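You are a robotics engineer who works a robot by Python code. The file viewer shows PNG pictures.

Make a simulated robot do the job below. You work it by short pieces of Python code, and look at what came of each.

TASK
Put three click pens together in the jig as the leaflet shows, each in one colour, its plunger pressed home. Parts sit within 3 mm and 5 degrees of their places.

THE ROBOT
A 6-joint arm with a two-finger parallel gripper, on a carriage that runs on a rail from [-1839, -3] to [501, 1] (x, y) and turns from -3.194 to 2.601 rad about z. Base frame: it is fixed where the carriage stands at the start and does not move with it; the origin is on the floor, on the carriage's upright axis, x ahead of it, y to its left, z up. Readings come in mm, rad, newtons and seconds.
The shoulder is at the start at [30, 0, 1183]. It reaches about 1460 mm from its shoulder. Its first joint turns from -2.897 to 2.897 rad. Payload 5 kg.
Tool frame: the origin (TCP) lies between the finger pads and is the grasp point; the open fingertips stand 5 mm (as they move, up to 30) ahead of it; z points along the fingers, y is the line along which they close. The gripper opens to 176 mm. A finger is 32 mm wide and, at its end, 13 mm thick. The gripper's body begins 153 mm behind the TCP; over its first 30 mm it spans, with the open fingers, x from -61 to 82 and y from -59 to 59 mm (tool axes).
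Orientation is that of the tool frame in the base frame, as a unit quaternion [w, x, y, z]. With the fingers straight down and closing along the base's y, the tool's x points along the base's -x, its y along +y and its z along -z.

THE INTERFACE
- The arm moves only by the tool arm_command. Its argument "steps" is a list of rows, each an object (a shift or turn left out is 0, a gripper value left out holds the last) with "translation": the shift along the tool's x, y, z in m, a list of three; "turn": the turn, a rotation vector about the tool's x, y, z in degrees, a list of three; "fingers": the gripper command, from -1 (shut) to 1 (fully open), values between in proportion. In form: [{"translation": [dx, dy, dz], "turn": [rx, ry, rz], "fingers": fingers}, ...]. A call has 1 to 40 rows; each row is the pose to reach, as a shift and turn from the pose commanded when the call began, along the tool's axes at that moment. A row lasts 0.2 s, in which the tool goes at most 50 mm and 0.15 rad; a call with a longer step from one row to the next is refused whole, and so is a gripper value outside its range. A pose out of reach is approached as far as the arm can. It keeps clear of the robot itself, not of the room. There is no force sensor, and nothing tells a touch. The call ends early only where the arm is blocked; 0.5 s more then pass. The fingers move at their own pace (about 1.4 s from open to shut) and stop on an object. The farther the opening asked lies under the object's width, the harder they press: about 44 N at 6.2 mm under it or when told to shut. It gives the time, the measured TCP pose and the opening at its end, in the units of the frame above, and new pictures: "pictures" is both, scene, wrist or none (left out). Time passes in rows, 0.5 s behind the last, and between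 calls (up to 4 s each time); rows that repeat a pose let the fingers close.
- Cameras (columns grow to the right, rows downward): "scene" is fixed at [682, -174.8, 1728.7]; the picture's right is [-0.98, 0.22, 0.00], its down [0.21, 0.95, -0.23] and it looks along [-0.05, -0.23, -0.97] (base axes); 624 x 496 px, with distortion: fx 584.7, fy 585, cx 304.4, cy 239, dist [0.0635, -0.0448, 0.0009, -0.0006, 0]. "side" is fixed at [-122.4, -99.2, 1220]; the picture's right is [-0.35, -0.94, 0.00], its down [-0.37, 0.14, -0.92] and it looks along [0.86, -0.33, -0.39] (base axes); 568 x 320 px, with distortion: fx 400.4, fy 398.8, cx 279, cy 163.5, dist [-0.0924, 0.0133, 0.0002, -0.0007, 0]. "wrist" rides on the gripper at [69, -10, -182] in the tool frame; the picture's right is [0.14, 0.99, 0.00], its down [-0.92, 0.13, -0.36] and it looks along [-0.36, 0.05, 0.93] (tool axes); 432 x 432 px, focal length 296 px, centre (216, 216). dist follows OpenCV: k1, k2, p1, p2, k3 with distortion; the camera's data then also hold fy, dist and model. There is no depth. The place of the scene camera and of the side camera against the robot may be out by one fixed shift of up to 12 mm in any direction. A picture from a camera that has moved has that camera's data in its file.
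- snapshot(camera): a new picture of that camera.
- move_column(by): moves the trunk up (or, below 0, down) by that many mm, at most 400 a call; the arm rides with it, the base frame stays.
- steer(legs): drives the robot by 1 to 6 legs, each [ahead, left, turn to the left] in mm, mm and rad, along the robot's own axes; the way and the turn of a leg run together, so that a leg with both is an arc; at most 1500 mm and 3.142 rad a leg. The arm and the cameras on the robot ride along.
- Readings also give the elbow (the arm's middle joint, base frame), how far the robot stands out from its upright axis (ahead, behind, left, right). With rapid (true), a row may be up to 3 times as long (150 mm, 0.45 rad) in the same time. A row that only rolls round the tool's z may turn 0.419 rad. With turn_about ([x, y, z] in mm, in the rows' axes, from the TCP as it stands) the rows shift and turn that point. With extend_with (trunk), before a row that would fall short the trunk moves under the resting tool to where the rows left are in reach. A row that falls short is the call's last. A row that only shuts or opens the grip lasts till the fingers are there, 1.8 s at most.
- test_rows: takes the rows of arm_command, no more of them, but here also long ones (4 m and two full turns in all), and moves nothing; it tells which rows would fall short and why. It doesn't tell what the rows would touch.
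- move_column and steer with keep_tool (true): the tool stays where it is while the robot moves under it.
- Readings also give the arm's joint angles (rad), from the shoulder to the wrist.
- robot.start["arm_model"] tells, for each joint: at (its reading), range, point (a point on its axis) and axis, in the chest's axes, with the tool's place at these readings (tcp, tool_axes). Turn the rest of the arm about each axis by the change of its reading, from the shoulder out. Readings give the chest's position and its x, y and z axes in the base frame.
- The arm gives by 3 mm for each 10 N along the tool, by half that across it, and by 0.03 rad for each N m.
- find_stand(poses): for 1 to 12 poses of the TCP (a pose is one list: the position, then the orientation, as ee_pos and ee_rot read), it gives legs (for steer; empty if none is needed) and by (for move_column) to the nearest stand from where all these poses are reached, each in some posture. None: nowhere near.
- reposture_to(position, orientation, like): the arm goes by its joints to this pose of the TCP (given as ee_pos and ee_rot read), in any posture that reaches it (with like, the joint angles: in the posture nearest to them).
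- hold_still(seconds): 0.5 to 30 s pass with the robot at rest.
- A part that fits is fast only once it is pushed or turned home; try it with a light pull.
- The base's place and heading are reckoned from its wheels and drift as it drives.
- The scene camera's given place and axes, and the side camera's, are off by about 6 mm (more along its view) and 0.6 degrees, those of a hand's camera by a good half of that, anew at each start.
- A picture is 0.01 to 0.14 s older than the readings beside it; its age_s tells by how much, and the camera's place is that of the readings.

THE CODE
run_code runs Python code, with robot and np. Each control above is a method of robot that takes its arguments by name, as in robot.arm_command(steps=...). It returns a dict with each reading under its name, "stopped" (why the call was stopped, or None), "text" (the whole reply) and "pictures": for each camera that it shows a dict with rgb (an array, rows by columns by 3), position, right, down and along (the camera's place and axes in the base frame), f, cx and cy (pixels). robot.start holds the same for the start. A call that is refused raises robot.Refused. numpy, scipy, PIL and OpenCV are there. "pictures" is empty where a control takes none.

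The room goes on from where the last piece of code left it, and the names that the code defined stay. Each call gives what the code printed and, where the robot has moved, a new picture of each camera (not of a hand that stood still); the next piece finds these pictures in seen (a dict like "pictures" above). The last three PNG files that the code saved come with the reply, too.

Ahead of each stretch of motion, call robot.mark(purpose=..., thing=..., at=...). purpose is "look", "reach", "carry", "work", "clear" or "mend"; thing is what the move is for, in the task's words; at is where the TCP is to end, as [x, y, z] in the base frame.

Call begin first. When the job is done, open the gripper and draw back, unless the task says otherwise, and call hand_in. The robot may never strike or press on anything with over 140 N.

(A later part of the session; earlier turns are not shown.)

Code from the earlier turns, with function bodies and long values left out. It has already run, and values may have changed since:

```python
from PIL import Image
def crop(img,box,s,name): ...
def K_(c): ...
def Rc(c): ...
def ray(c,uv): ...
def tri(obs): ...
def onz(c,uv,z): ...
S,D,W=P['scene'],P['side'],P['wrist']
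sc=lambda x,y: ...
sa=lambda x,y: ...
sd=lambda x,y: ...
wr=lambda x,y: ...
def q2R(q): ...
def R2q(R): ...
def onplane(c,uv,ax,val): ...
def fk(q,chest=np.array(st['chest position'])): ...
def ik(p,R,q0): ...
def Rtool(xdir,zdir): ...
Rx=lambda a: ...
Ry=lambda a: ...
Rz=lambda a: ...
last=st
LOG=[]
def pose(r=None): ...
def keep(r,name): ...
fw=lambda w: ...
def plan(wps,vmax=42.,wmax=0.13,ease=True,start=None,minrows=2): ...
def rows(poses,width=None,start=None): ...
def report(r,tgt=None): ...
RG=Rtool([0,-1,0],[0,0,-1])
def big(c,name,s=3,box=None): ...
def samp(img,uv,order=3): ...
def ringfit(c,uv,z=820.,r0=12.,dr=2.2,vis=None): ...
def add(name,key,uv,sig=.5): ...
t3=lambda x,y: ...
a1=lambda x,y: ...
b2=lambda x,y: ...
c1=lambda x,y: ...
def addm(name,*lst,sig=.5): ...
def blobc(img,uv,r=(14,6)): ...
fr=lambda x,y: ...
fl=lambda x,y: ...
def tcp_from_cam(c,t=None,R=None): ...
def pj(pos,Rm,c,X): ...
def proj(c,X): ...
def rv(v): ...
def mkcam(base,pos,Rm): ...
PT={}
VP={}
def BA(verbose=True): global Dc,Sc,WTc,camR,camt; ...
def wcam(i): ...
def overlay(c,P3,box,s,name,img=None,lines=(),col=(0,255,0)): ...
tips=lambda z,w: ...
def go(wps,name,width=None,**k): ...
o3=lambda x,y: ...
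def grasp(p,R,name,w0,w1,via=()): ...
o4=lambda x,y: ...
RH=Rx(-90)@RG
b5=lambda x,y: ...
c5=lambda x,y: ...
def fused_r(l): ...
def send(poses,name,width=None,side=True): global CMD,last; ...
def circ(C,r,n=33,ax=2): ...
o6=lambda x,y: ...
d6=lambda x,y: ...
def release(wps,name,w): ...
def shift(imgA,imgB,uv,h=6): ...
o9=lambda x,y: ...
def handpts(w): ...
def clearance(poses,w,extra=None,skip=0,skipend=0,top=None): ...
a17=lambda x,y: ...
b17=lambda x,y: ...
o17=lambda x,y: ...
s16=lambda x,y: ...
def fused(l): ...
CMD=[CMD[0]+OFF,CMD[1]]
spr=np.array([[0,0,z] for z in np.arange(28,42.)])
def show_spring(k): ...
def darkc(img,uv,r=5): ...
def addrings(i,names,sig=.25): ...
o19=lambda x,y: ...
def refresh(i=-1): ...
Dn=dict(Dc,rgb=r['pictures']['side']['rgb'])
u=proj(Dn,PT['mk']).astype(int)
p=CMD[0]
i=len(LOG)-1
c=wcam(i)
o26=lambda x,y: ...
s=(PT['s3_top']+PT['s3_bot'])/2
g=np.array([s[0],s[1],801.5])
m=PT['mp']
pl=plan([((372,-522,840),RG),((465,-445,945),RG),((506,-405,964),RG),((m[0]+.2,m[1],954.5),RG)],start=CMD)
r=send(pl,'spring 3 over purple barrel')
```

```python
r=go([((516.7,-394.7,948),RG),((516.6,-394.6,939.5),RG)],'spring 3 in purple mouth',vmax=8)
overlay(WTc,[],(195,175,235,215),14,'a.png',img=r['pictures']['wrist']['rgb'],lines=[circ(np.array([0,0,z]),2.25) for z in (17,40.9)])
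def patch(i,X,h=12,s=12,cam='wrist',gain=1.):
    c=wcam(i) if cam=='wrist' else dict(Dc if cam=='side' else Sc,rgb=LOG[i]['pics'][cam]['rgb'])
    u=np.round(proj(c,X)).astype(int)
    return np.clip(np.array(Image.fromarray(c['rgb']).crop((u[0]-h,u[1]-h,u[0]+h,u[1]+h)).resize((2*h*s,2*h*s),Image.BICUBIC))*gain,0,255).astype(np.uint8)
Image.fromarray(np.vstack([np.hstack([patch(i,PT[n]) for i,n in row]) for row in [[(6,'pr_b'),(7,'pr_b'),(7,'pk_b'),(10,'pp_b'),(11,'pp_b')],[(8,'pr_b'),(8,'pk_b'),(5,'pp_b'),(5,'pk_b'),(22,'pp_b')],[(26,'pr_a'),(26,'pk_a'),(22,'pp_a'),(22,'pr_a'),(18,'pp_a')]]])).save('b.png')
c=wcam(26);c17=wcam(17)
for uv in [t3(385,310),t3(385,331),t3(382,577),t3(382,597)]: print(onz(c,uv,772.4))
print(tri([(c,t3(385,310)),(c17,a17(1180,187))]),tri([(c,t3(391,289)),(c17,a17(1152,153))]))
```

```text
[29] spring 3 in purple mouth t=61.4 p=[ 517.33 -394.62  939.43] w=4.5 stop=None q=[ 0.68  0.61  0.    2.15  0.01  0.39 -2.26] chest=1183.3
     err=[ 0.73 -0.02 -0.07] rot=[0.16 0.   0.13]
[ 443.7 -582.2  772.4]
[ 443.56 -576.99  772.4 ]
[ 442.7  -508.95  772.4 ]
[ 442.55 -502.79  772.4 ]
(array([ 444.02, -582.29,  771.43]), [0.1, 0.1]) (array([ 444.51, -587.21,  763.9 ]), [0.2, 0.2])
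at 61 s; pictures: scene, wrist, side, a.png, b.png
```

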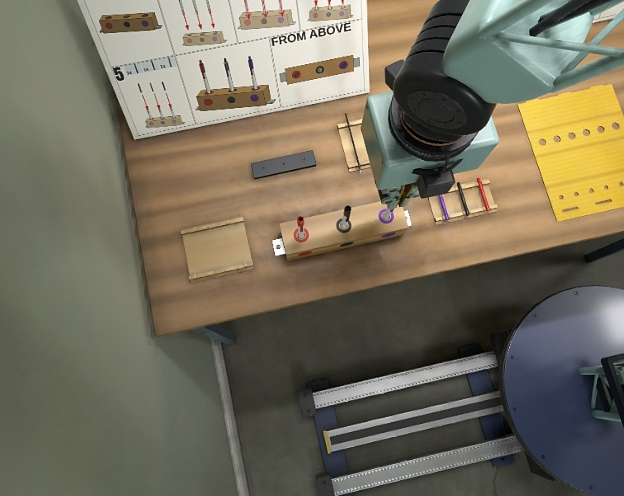

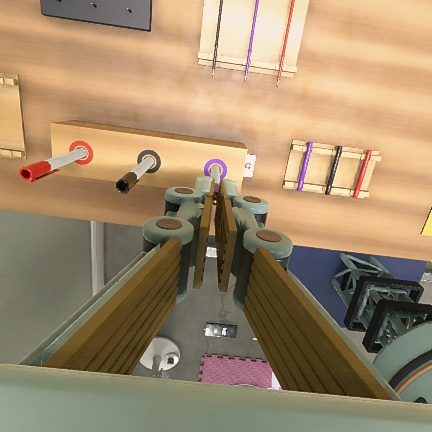

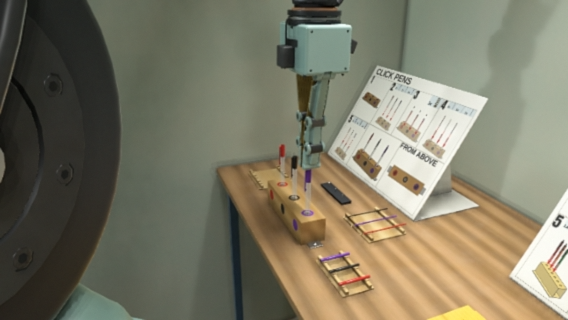

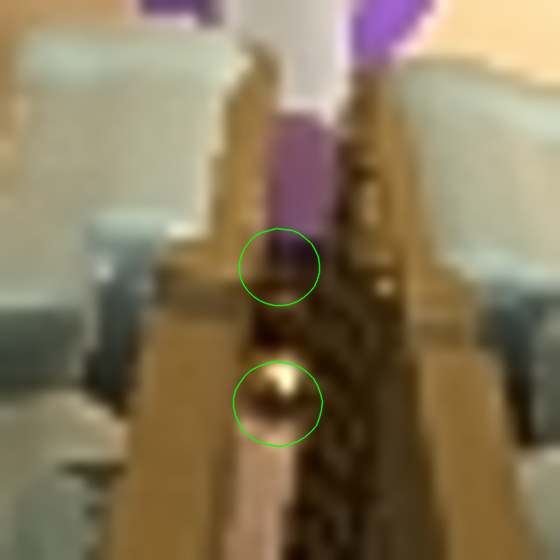

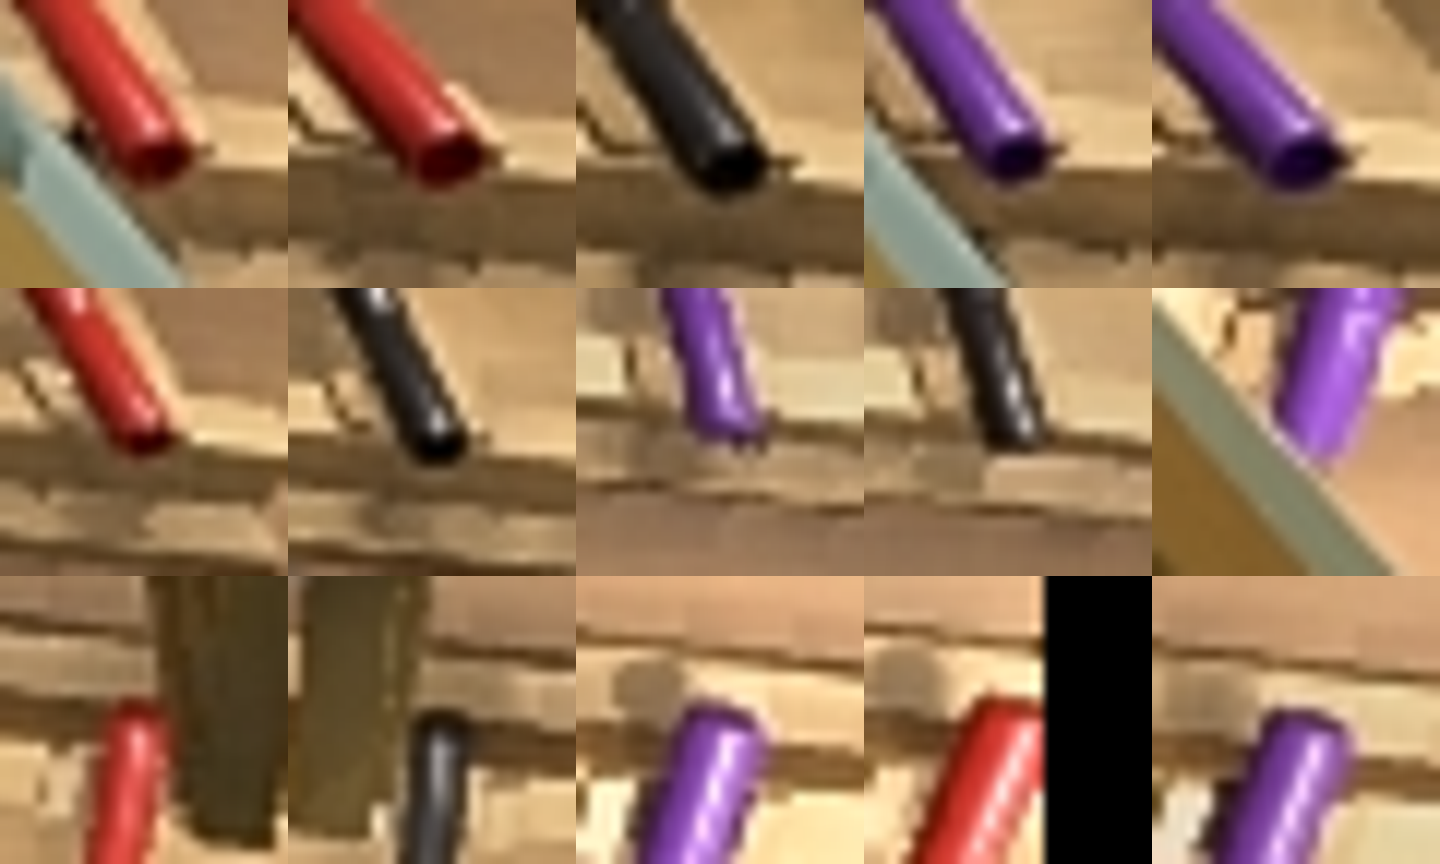

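```python
robot.mark(purpose='clear',thing='spring',at=[514,-402,955])
p=CMD[0]
r=release([(p+[0,0,8],RG),((514,-402,955),RG)],'spring 3 dropped',16)
big(r['pictures']['wrist'],'c.png',10,(180,150,250,220))
GY=-557.5
def refx(k):
    a,b=PT['r'+k+'_top'],PT['r'+k+'_tip'];return a[0]+(b[0]-a[0])*(GY-a[1])/(b[1]-a[1])
g=np.array([refx('r'),GY,797.]);print(g)
robot.mark(purpose='reach',thing='red refill',at=g.tolist())
via=[((497,-465,940),RG),((466,-550,865),RG),((g[0],g[1],825),RG)]
print(clearance(plan(via+[(g,RG)],start=CMD),16))
r=grasp(g,RG,'grip red refill',16,0.,via=via)
def show_inhand(name,x0,x1,z,rad,box=(170,120,270,310),s=6):
    L=[np.array([[x0,sg*rad,z],[x1,sg*rad,z]]) for sg in (-1,1)]
    overlay(WTc,[np.array([x0,0,z]),np.array([x1,0,z])],box,s,name,img=last['pictures']['wrist']['rgb'])
show_inhand('a.png',41,-72.7,22.95,1.6)
big(r['pictures']['side'],'b.png',9,(300,140,420,260))
```

```text
[30] spring 3 dropped t=62.7 p=[ 514.16 -402.23  954.53] w=16.1 stop=None q=[ 0.7   0.59  0.    2.14  0.01  0.42 -2.28] chest=1183.3
     err=[ 0.16 -0.23 -0.47] rot=[ 0.2  -0.03  0.03]
[ 461.88 -557.5   797.  ]
{'p': (17.6, 0), 'k': (49.5, 0), 'r': (110.2, 0), 'jig': (102.3, 2), 'table': (9.0, 7), 'leaflet': (56.7, 7)}
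[31] grip red refill t=65.5 p=[ 461.2  -557.64  797.15] w=2.5 stop=None q=[ 0.91  0.87  0.    1.98 -0.01  0.29 -2.47] chest=1183.3
     err=[-0.67 -0.14  0.15] rot=[-0.2   0.13  0.08]
at 66 s; pictures: scene, wrist, side, c.png, a.png, b.png
```

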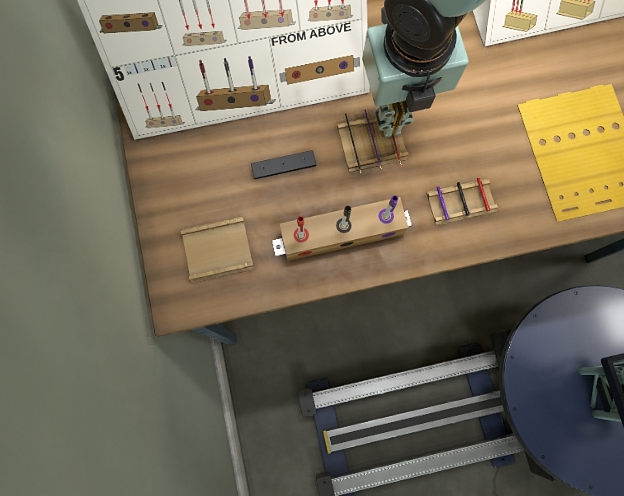

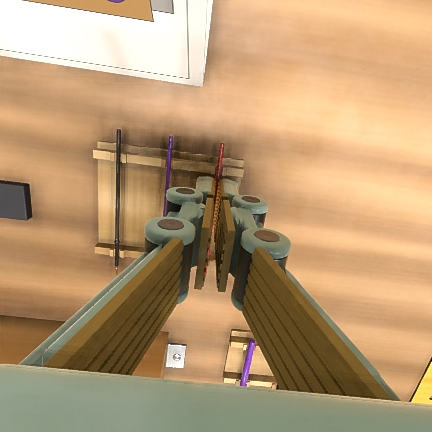

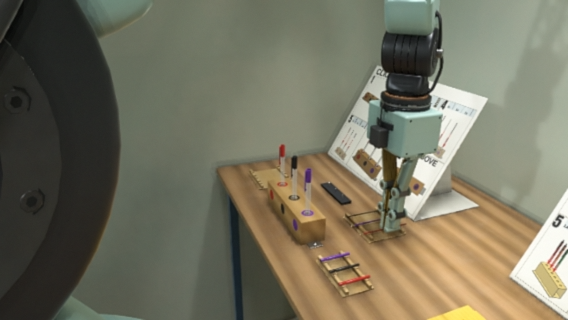

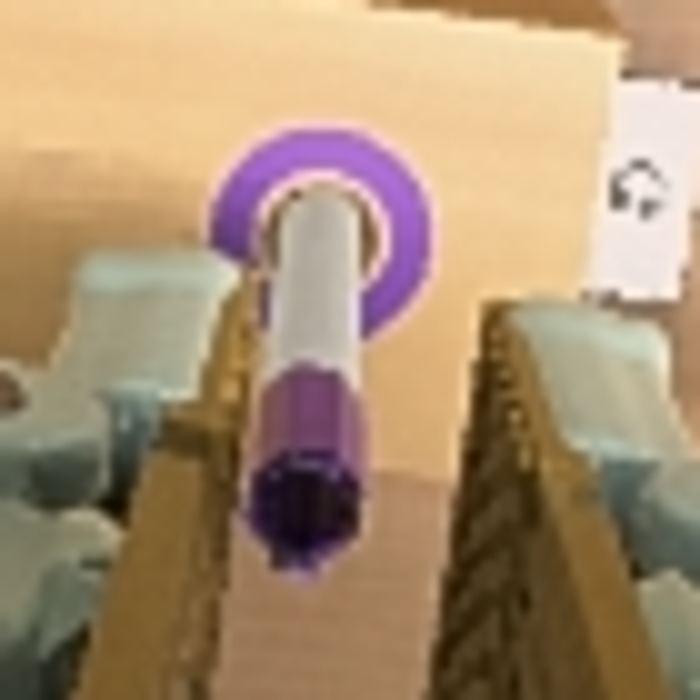

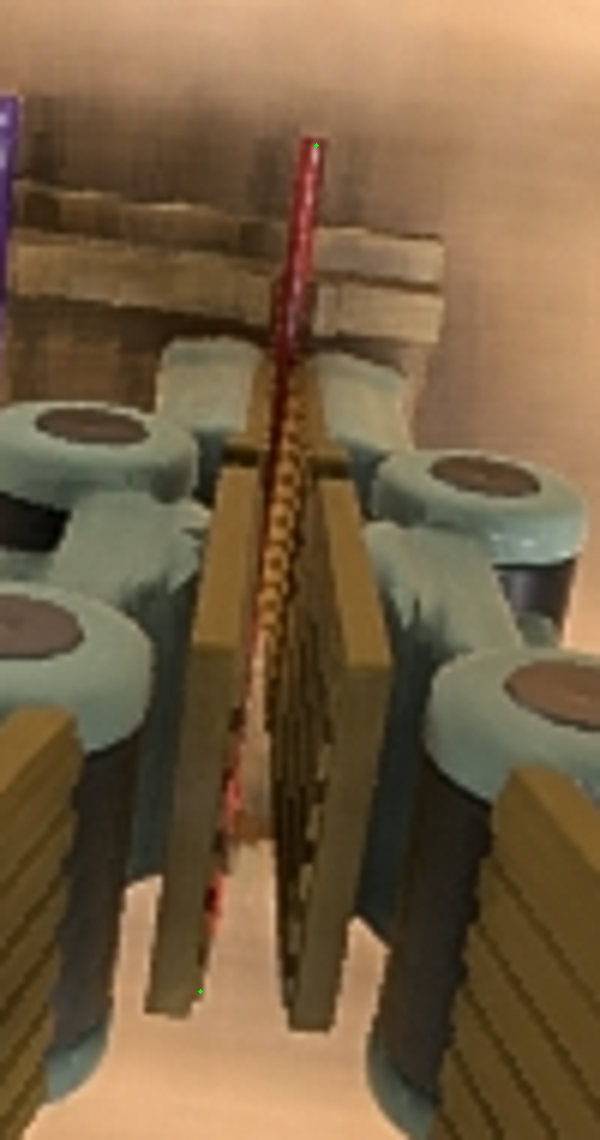

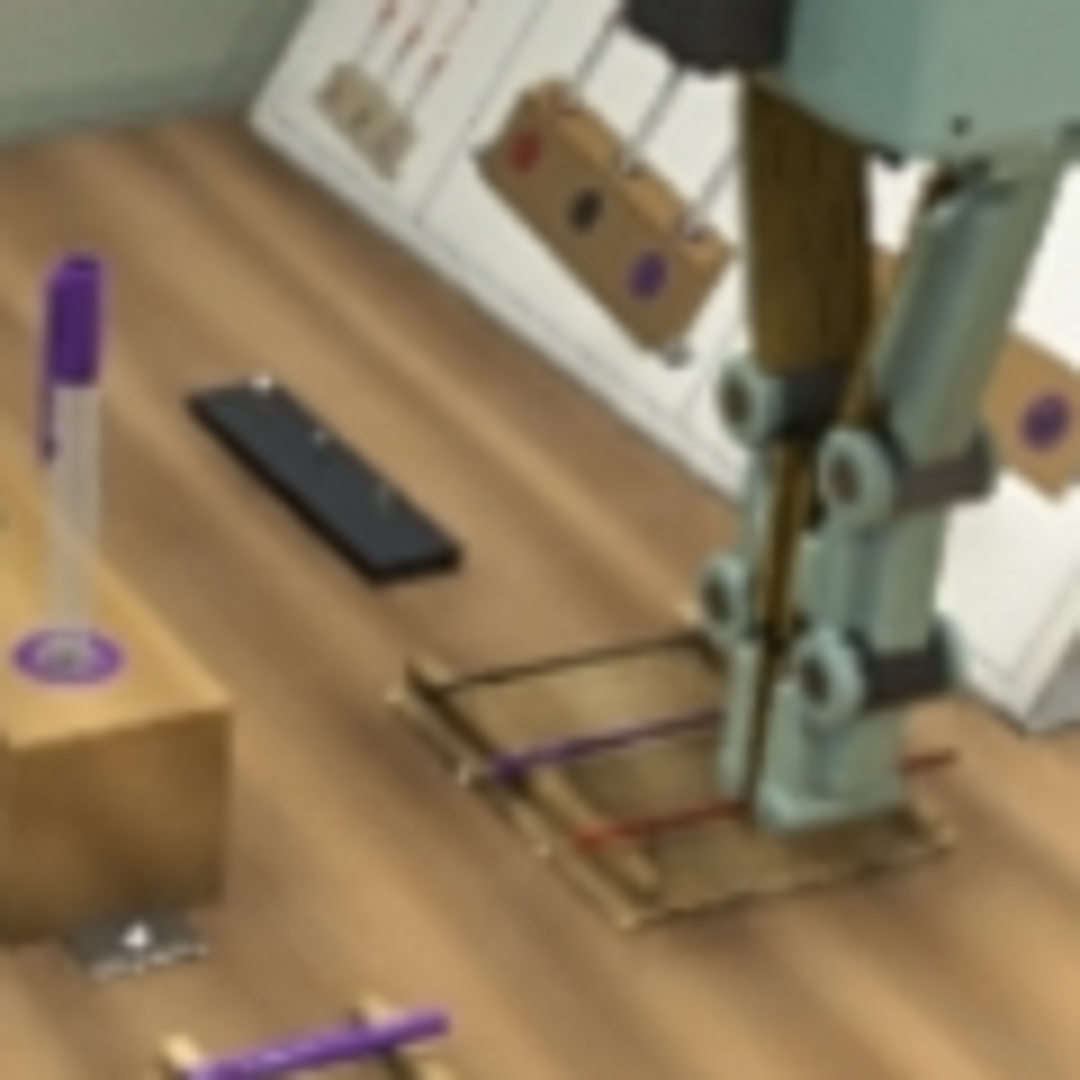

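```python
oi=lambda x,y:(170+x/6-.5,120+y/6-.5)
robot.mark(purpose='carry',thing='red refill',at=[656,-371.6,930])
ref=np.array([[x,0,22.95] for x in np.arange(-73,42,3.)])
m=PT['mr'];RHc=Ry(-.1)@RH
def carry_ref(m):
    g=CMD[0];f=lambda t:g[0]+(m[0]-g[0])*t
    return plan([((g[0],g[1],830),RG),((f(.25),-530,915),Rx(-18)@RG),((f(.65),-450,990),Rx(-55)@RG),((f(.95),-385,1003),Rx(-83)@RG),((m[0]-.1,m[1]+22.95,987.5),RHc)],start=CMD)
pl=carry_ref(m);print(len(pl),clearance(pl,3,ref,skipend=1),robot.test_rows(steps=rows(pl,start=CMD))['text'])
r=send(pl,'red refill over red barrel')
def show_hover(k,tipx,z):
    i=len(LOG)-1;c=wcam(i);m=PT['m'+k];p,R=CMD;t=p+R@[tipx,0,z];u=proj(c,m).astype(int)
    overlay(c,[m,t],(u[0]-30,u[1]-35,u[0]+30,u[1]+25),16,'a.png',lines=[circ(m,4.85)])
    Dn=dict(Dc,rgb=LOG[i]['pics']['side']['rgb']);u=proj(Dn,m).astype(int)
    overlay(Dn,[m,t,p+R@[41,0,z]],(u[0]-25,u[1]-65,u[0]+25,u[1]+20),14,'b.png')
show_hover('r',-72,22.95)
```

```text
15 {'p': (57.6, 6), 'k': (27.0, 9), 'r': (12.5, 13), 'jig': (65.5, 2), 'table': (14.2, 0), 'leaflet': (38.6, 0)} every row is in reach
[32] red refill over red barrel t=69.5 p=[ 656.94 -370.41  986.79] w=2.5 stop=None q=[ 0.06  1.07  0.    2.1  -1.64  1.58  0.02] chest=1183.3
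     err=[ 0.94  1.2  -0.71] rot=[-0.32  0.04  0.42]
at 70 s; pictures: scene, wrist, side, a.png, b.png
```

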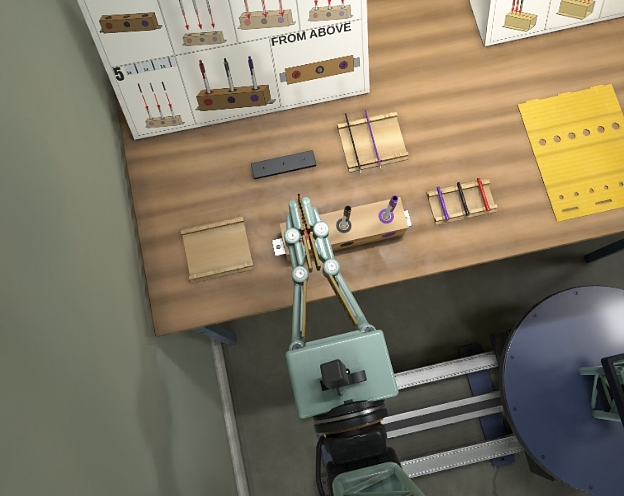

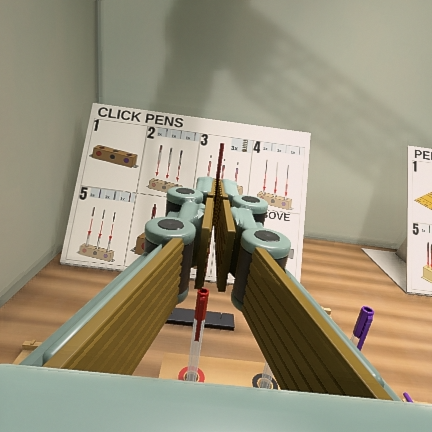

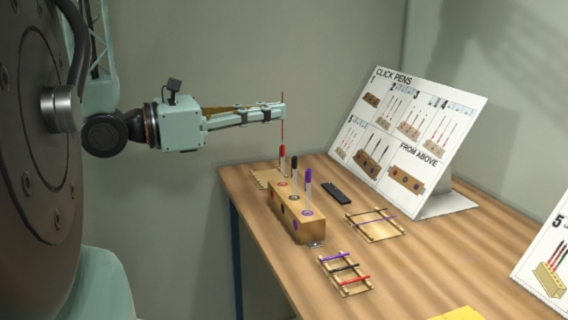

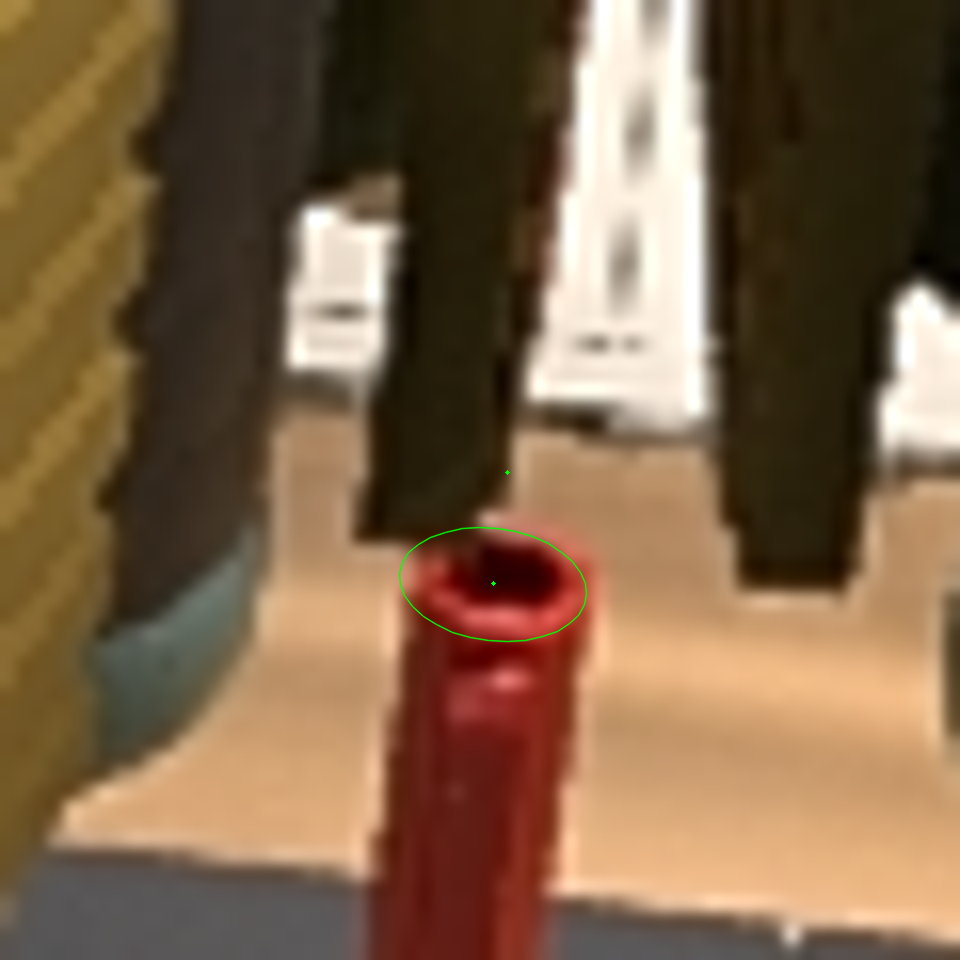

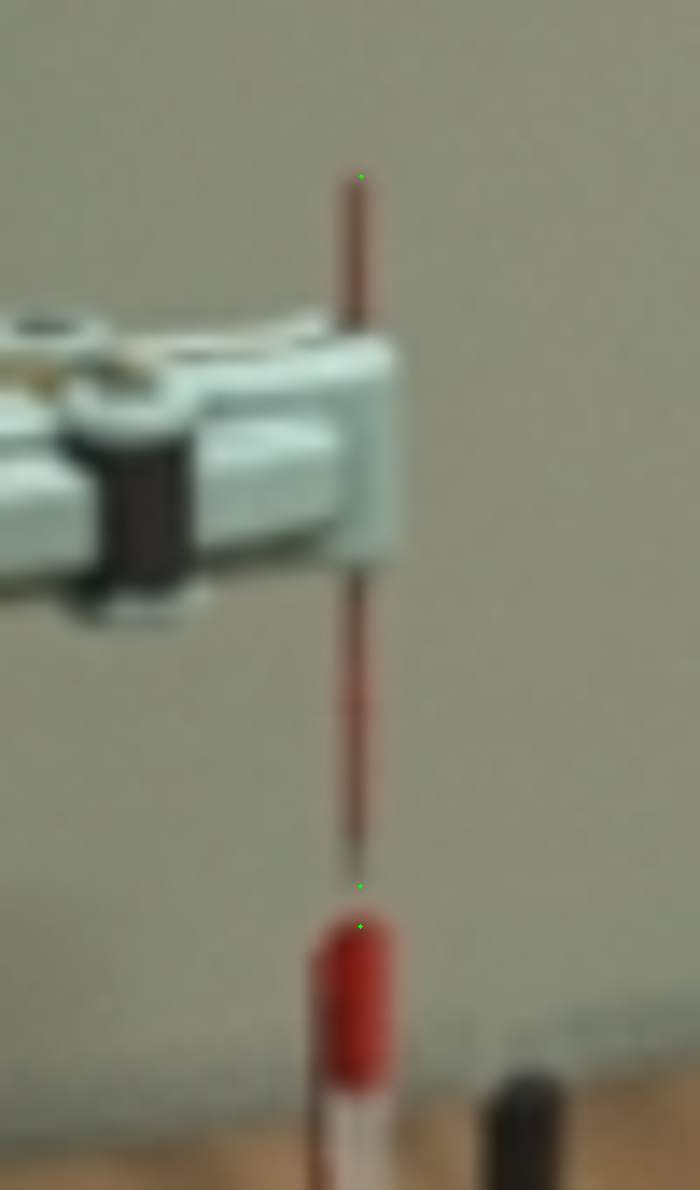

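```python
p=CMD[0]+[-.4,-.5,0]
r=go([(p+[0,0,-7],RHc),((p[0],p[1],928.5),RHc)],'red refill in barrel',vmax=16)
big(r['pictures']['wrist'],'a.png',5,(150,120,290,320))
big(r['pictures']['side'],'b.png',9,(250,100,370,220))
```

```text
[33] red refill in barrel t=71.0 p=[ 656.53 -373.12  928.24] w=2.5 stop=None q=[ 0.06  1.16  0.    2.05 -1.64  1.58  0.07] chest=1183.3
     err=[ 0.93 -1.01 -0.26] rot=[-0.07 -0.04  0.08]
at 71 s; pictures: scene, wrist, side, a.png, b.png
```

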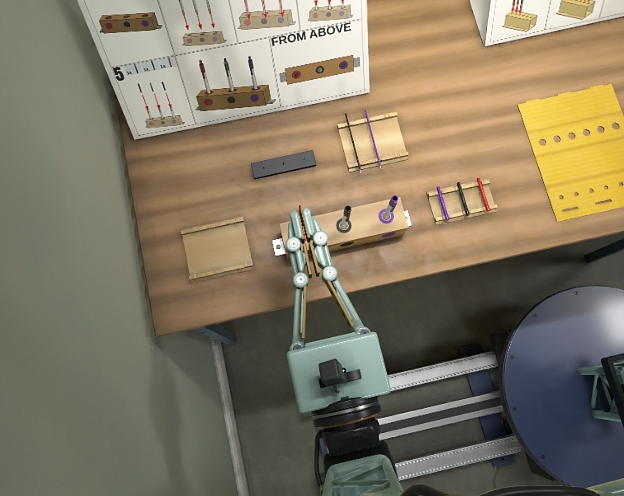

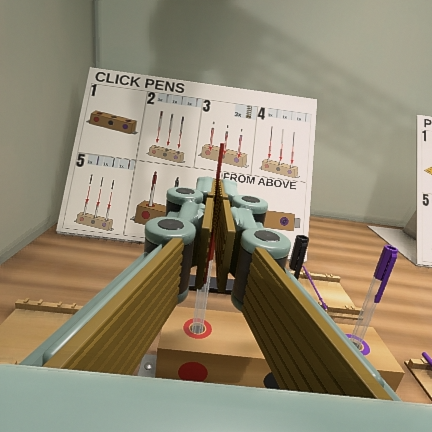

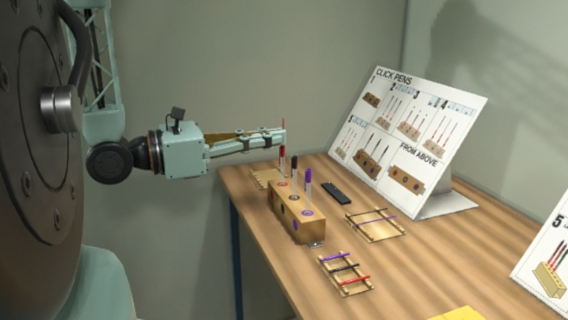

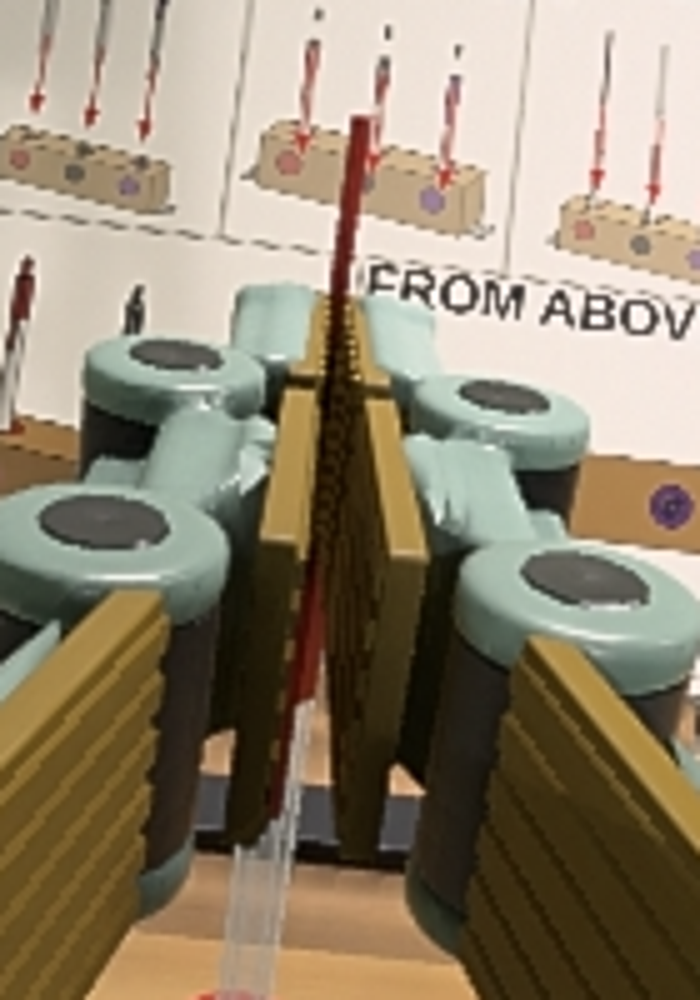

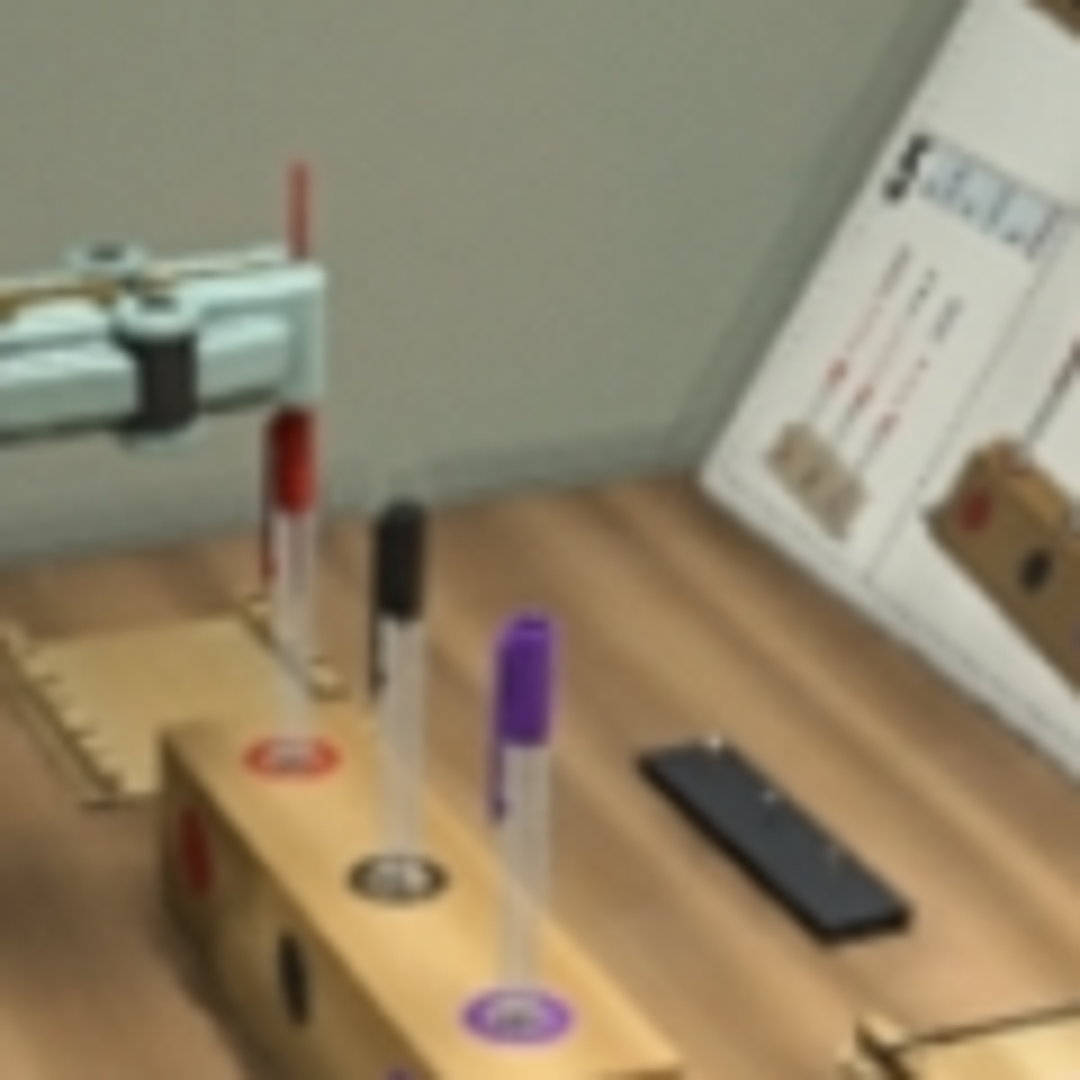

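```python
robot.mark(purpose='clear',thing='red refill',at=[650,-357,955])
p=CMD[0]
r=release([(p+[0,11,4],RHc),((650,-357,958),Rx(-80)@RG)],'red refill dropped',16)
big(r['pictures']['wrist'],'a.png',7,(150,170,290,340))
big(r['pictures']['side'],'b.png',9,(250,100,370,220))
big(r['pictures']['scene'],'c.png',9,(280,185,415,255))
```

```text
[34] red refill dropped t=72.3 p=[ 650.51 -356.97  956.82] w=15.9 stop=None q=[ 0.05  1.02  0.    2.13 -1.62  1.4   0.01] chest=1183.3
     err=[ 0.51  0.03 -1.18] rot=[-0.01  0.14  0.32]
at 73 s; pictures: scene, wrist, side, a.png, b.png, c.png
```

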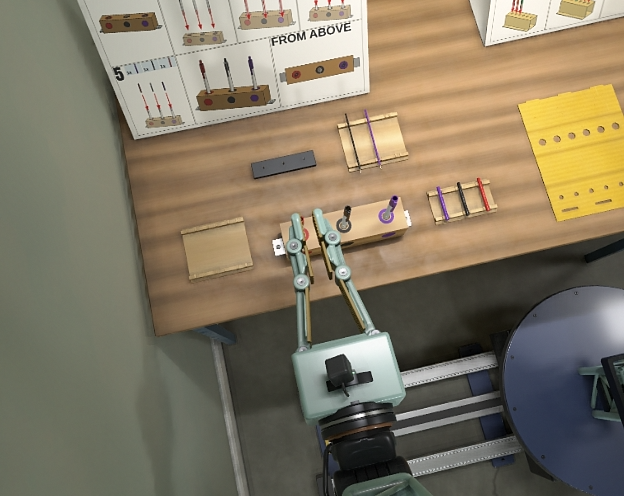

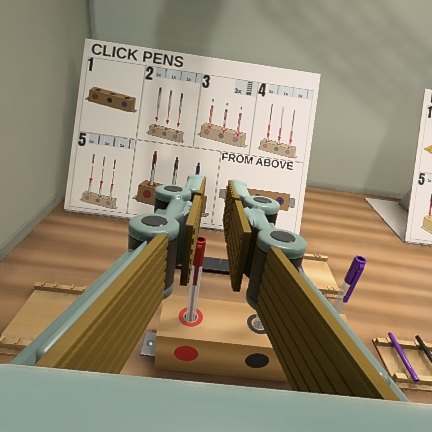

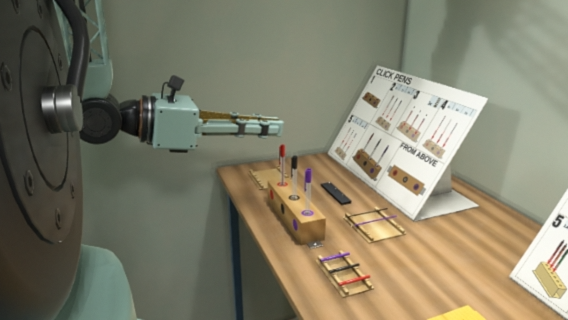

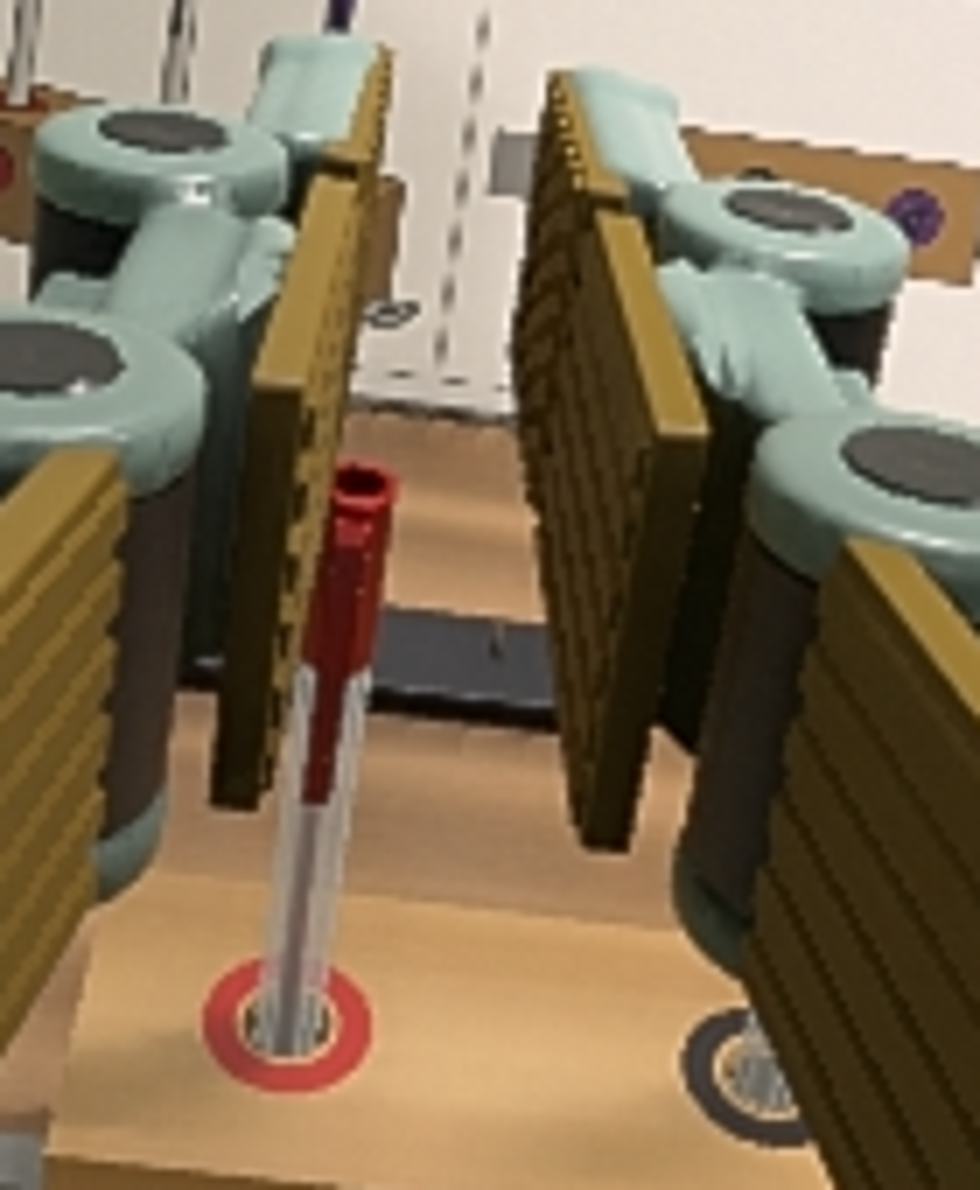

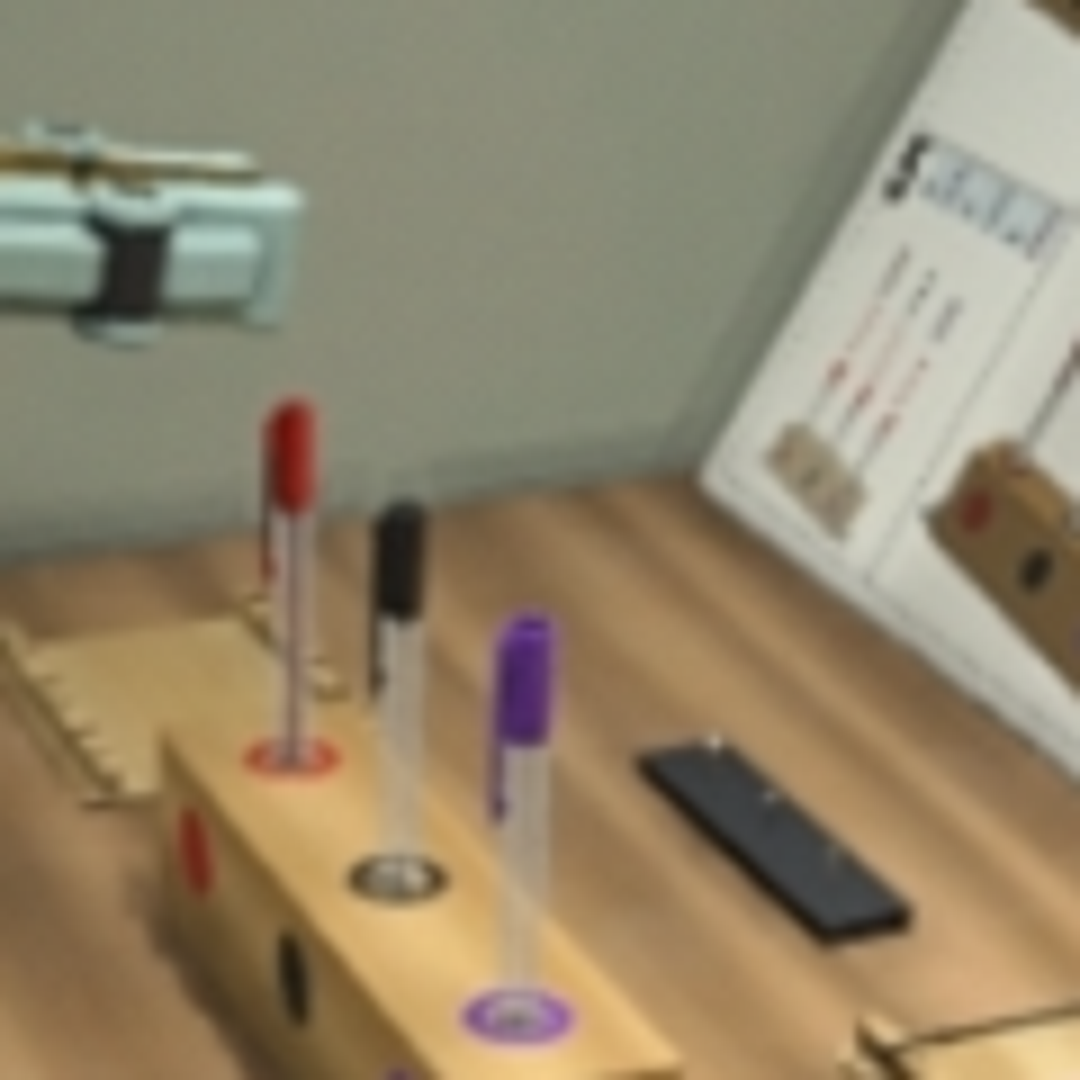

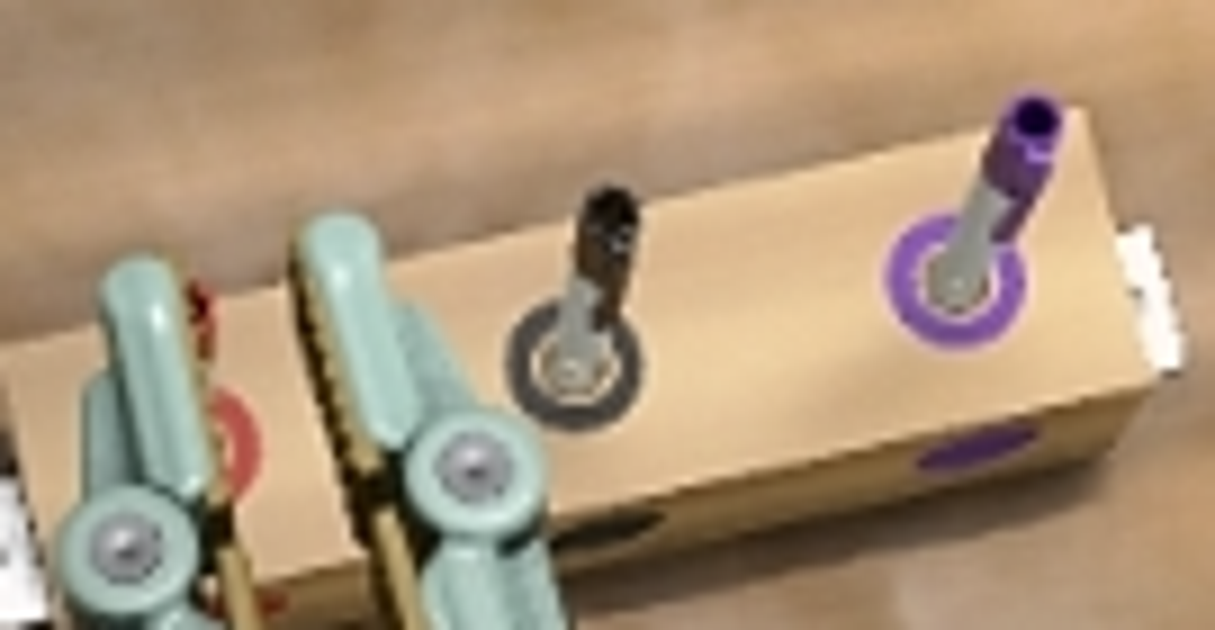

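```python
Image.fromarray(np.hstack([patch(32,PT['mr'],12,25,gain=1.5),patch(34,PT['mr'],12,25,gain=1.5)])).save('a.png')
Image.fromarray(np.hstack([patch(21,PT['mr']-[0,0,30],28,12,'side'),patch(34,PT['mr']-[0,0,30],28,12,'side')])).save('b.png')
Image.fromarray(np.hstack([patch(i,PT['hk']+[-35,0,20],36,10,'scene') for i in (17,34)])).save('c.png')
```

```text
at 73 s; pictures: a.png, b.png, c.png
```

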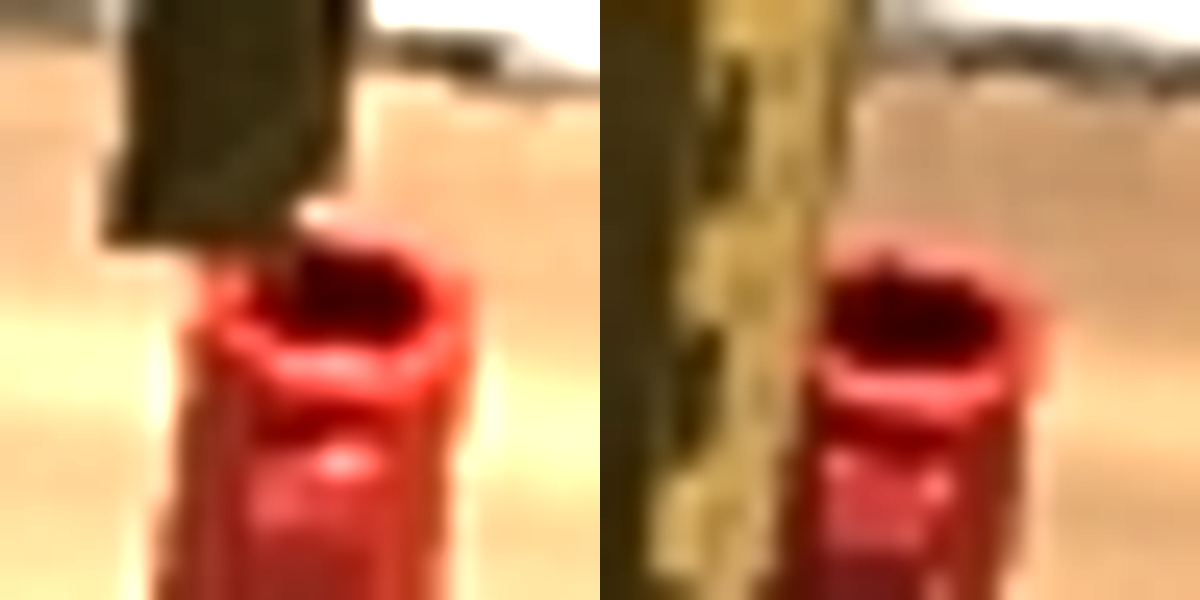

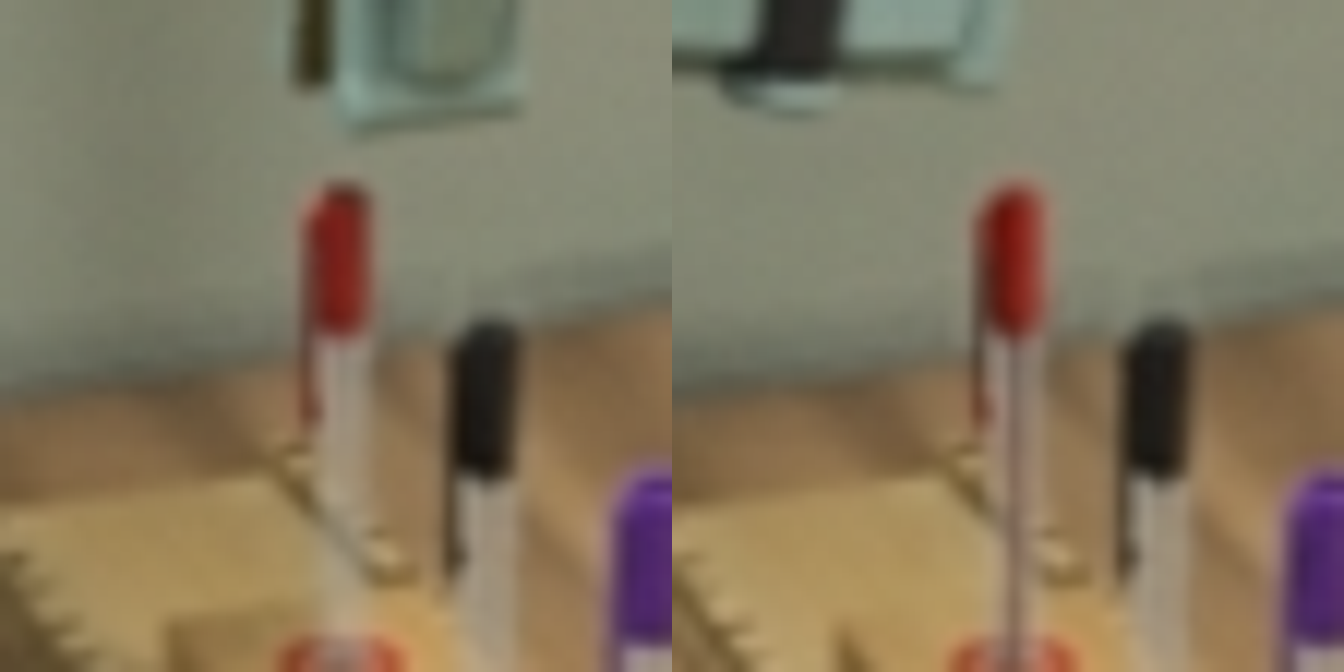

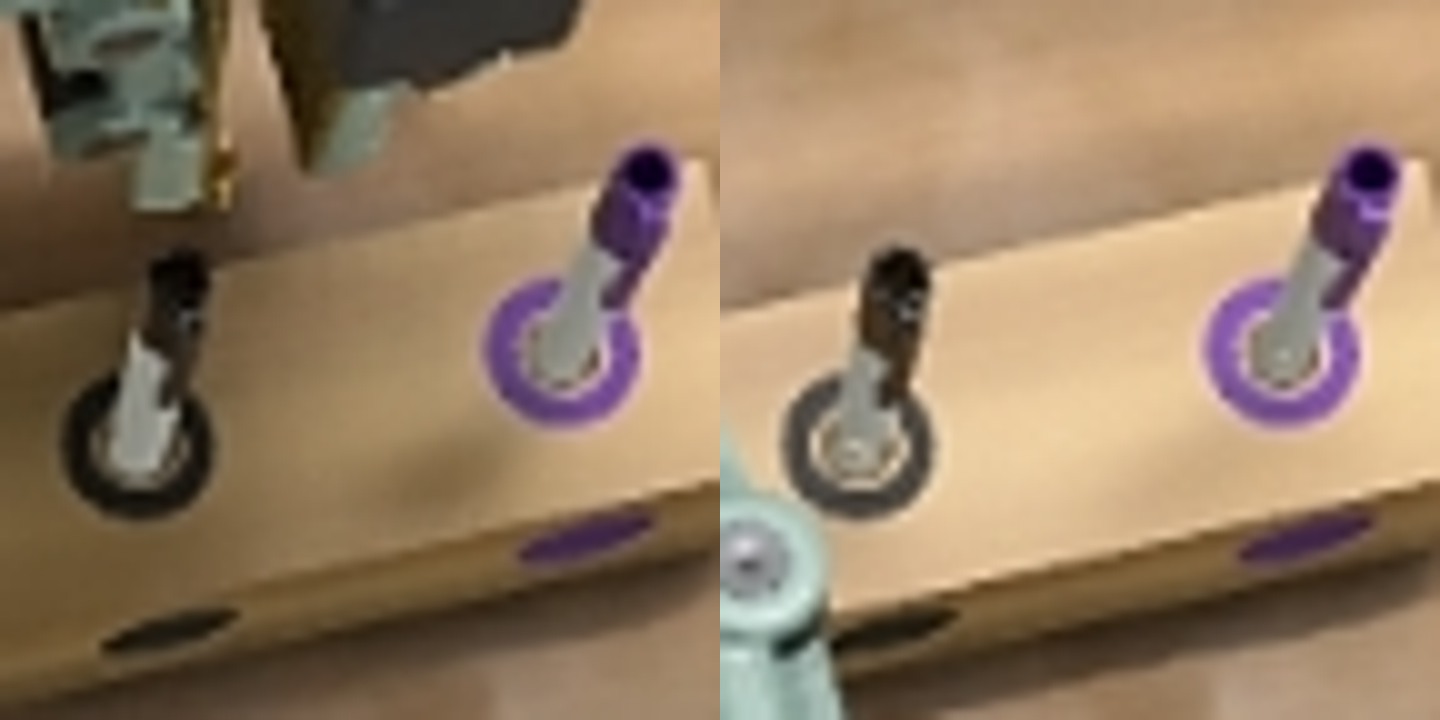

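```python
print([shift(S['rgb'],last['pictures']['scene']['rgb'],proj(Sc,PT[n]),5) for n in ('rk_top','rk_tip','rp_top','rp_tip')])
def fetch_ref(k,name):
    g=np.array([refx(k),GY,797.]);p=CMD[0];f=lambda t:p[0]+(g[0]-p[0])*t
    robot.mark(purpose='reach',thing=name,at=g.tolist())
    via=[((f(.35),-435,965),Rx(-50)@RG),((f(.9),-540,885),Rx(-10)@RG),((g[0],g[1],825),RG)]
    cl=clearance(plan(via+[(g,RG)],start=CMD),16);print(cl);assert min(cl[q][0] for q in 'pkr')>10
    r=grasp(g,RG,'grip '+name,16,0.,via=via)
    show_inhand('c.png',41,-72.7,22.95,1.6,s=5)
    assert 1.5<r['gripper_width']<3.6
    m=PT['m'+k];robot.mark(purpose='carry',thing=name,at=[m[0],m[1]+22.6,928.5])
    pl=carry_ref(m+[-.3,-.3,0]);cl=clearance(pl,3,ref,skipend=1);print(cl);assert min(cl[q][0] for q in 'pkr')>9
    r=send(pl,name+' over its barrel')
    show_hover(k,-72,22.95)
fetch_ref('k','black refill')
```

```text
[(array([-0.01, -0.  ], dtype=float32), 1.0), (array([ 0.03, -0.02], dtype=float32), 1.0), (array([ 0.  , -0.01], dtype=float32), 1.0), (array([ 0.01, -0.  ], dtype=float32), 1.0)]
{'p': (68.2, 5), 'k': (37.9, 2), 'r': (29.6, 0), 'jig': (115.9, 9), 'table': (9.0, 13), 'leaflet': (56.7, 13)}
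[35] grip black refill t=76.8 p=[ 531.16 -556.83  795.97] w=2.3 stop=None q=[ 0.84  0.9   0.    1.87  0.    0.37 -2.41] chest=1183.3
     err=[-0.57  0.67 -1.03] rot=[-0.02  0.03 -0.02]
{'p': (55.4, 9), 'k': (12.5, 13), 'r': (66.9, 13), 'jig': (63.5, 1), 'table': (14.2, 0), 'leaflet': (38.6, 0)}
[36] black refill over its barrel t=80.7 p=[ 586.2  -371.43  987.51] w=2.3 stop=None q=[ 0.07  1.06  0.    2.24 -1.64  1.58  0.17] chest=1183.3
     err=[0.44 0.65 0.01] rot=[-0.01 -0.1   0.13]
at 81 s; pictures: scene, wrist, side, c.png, a.png, b.png
```

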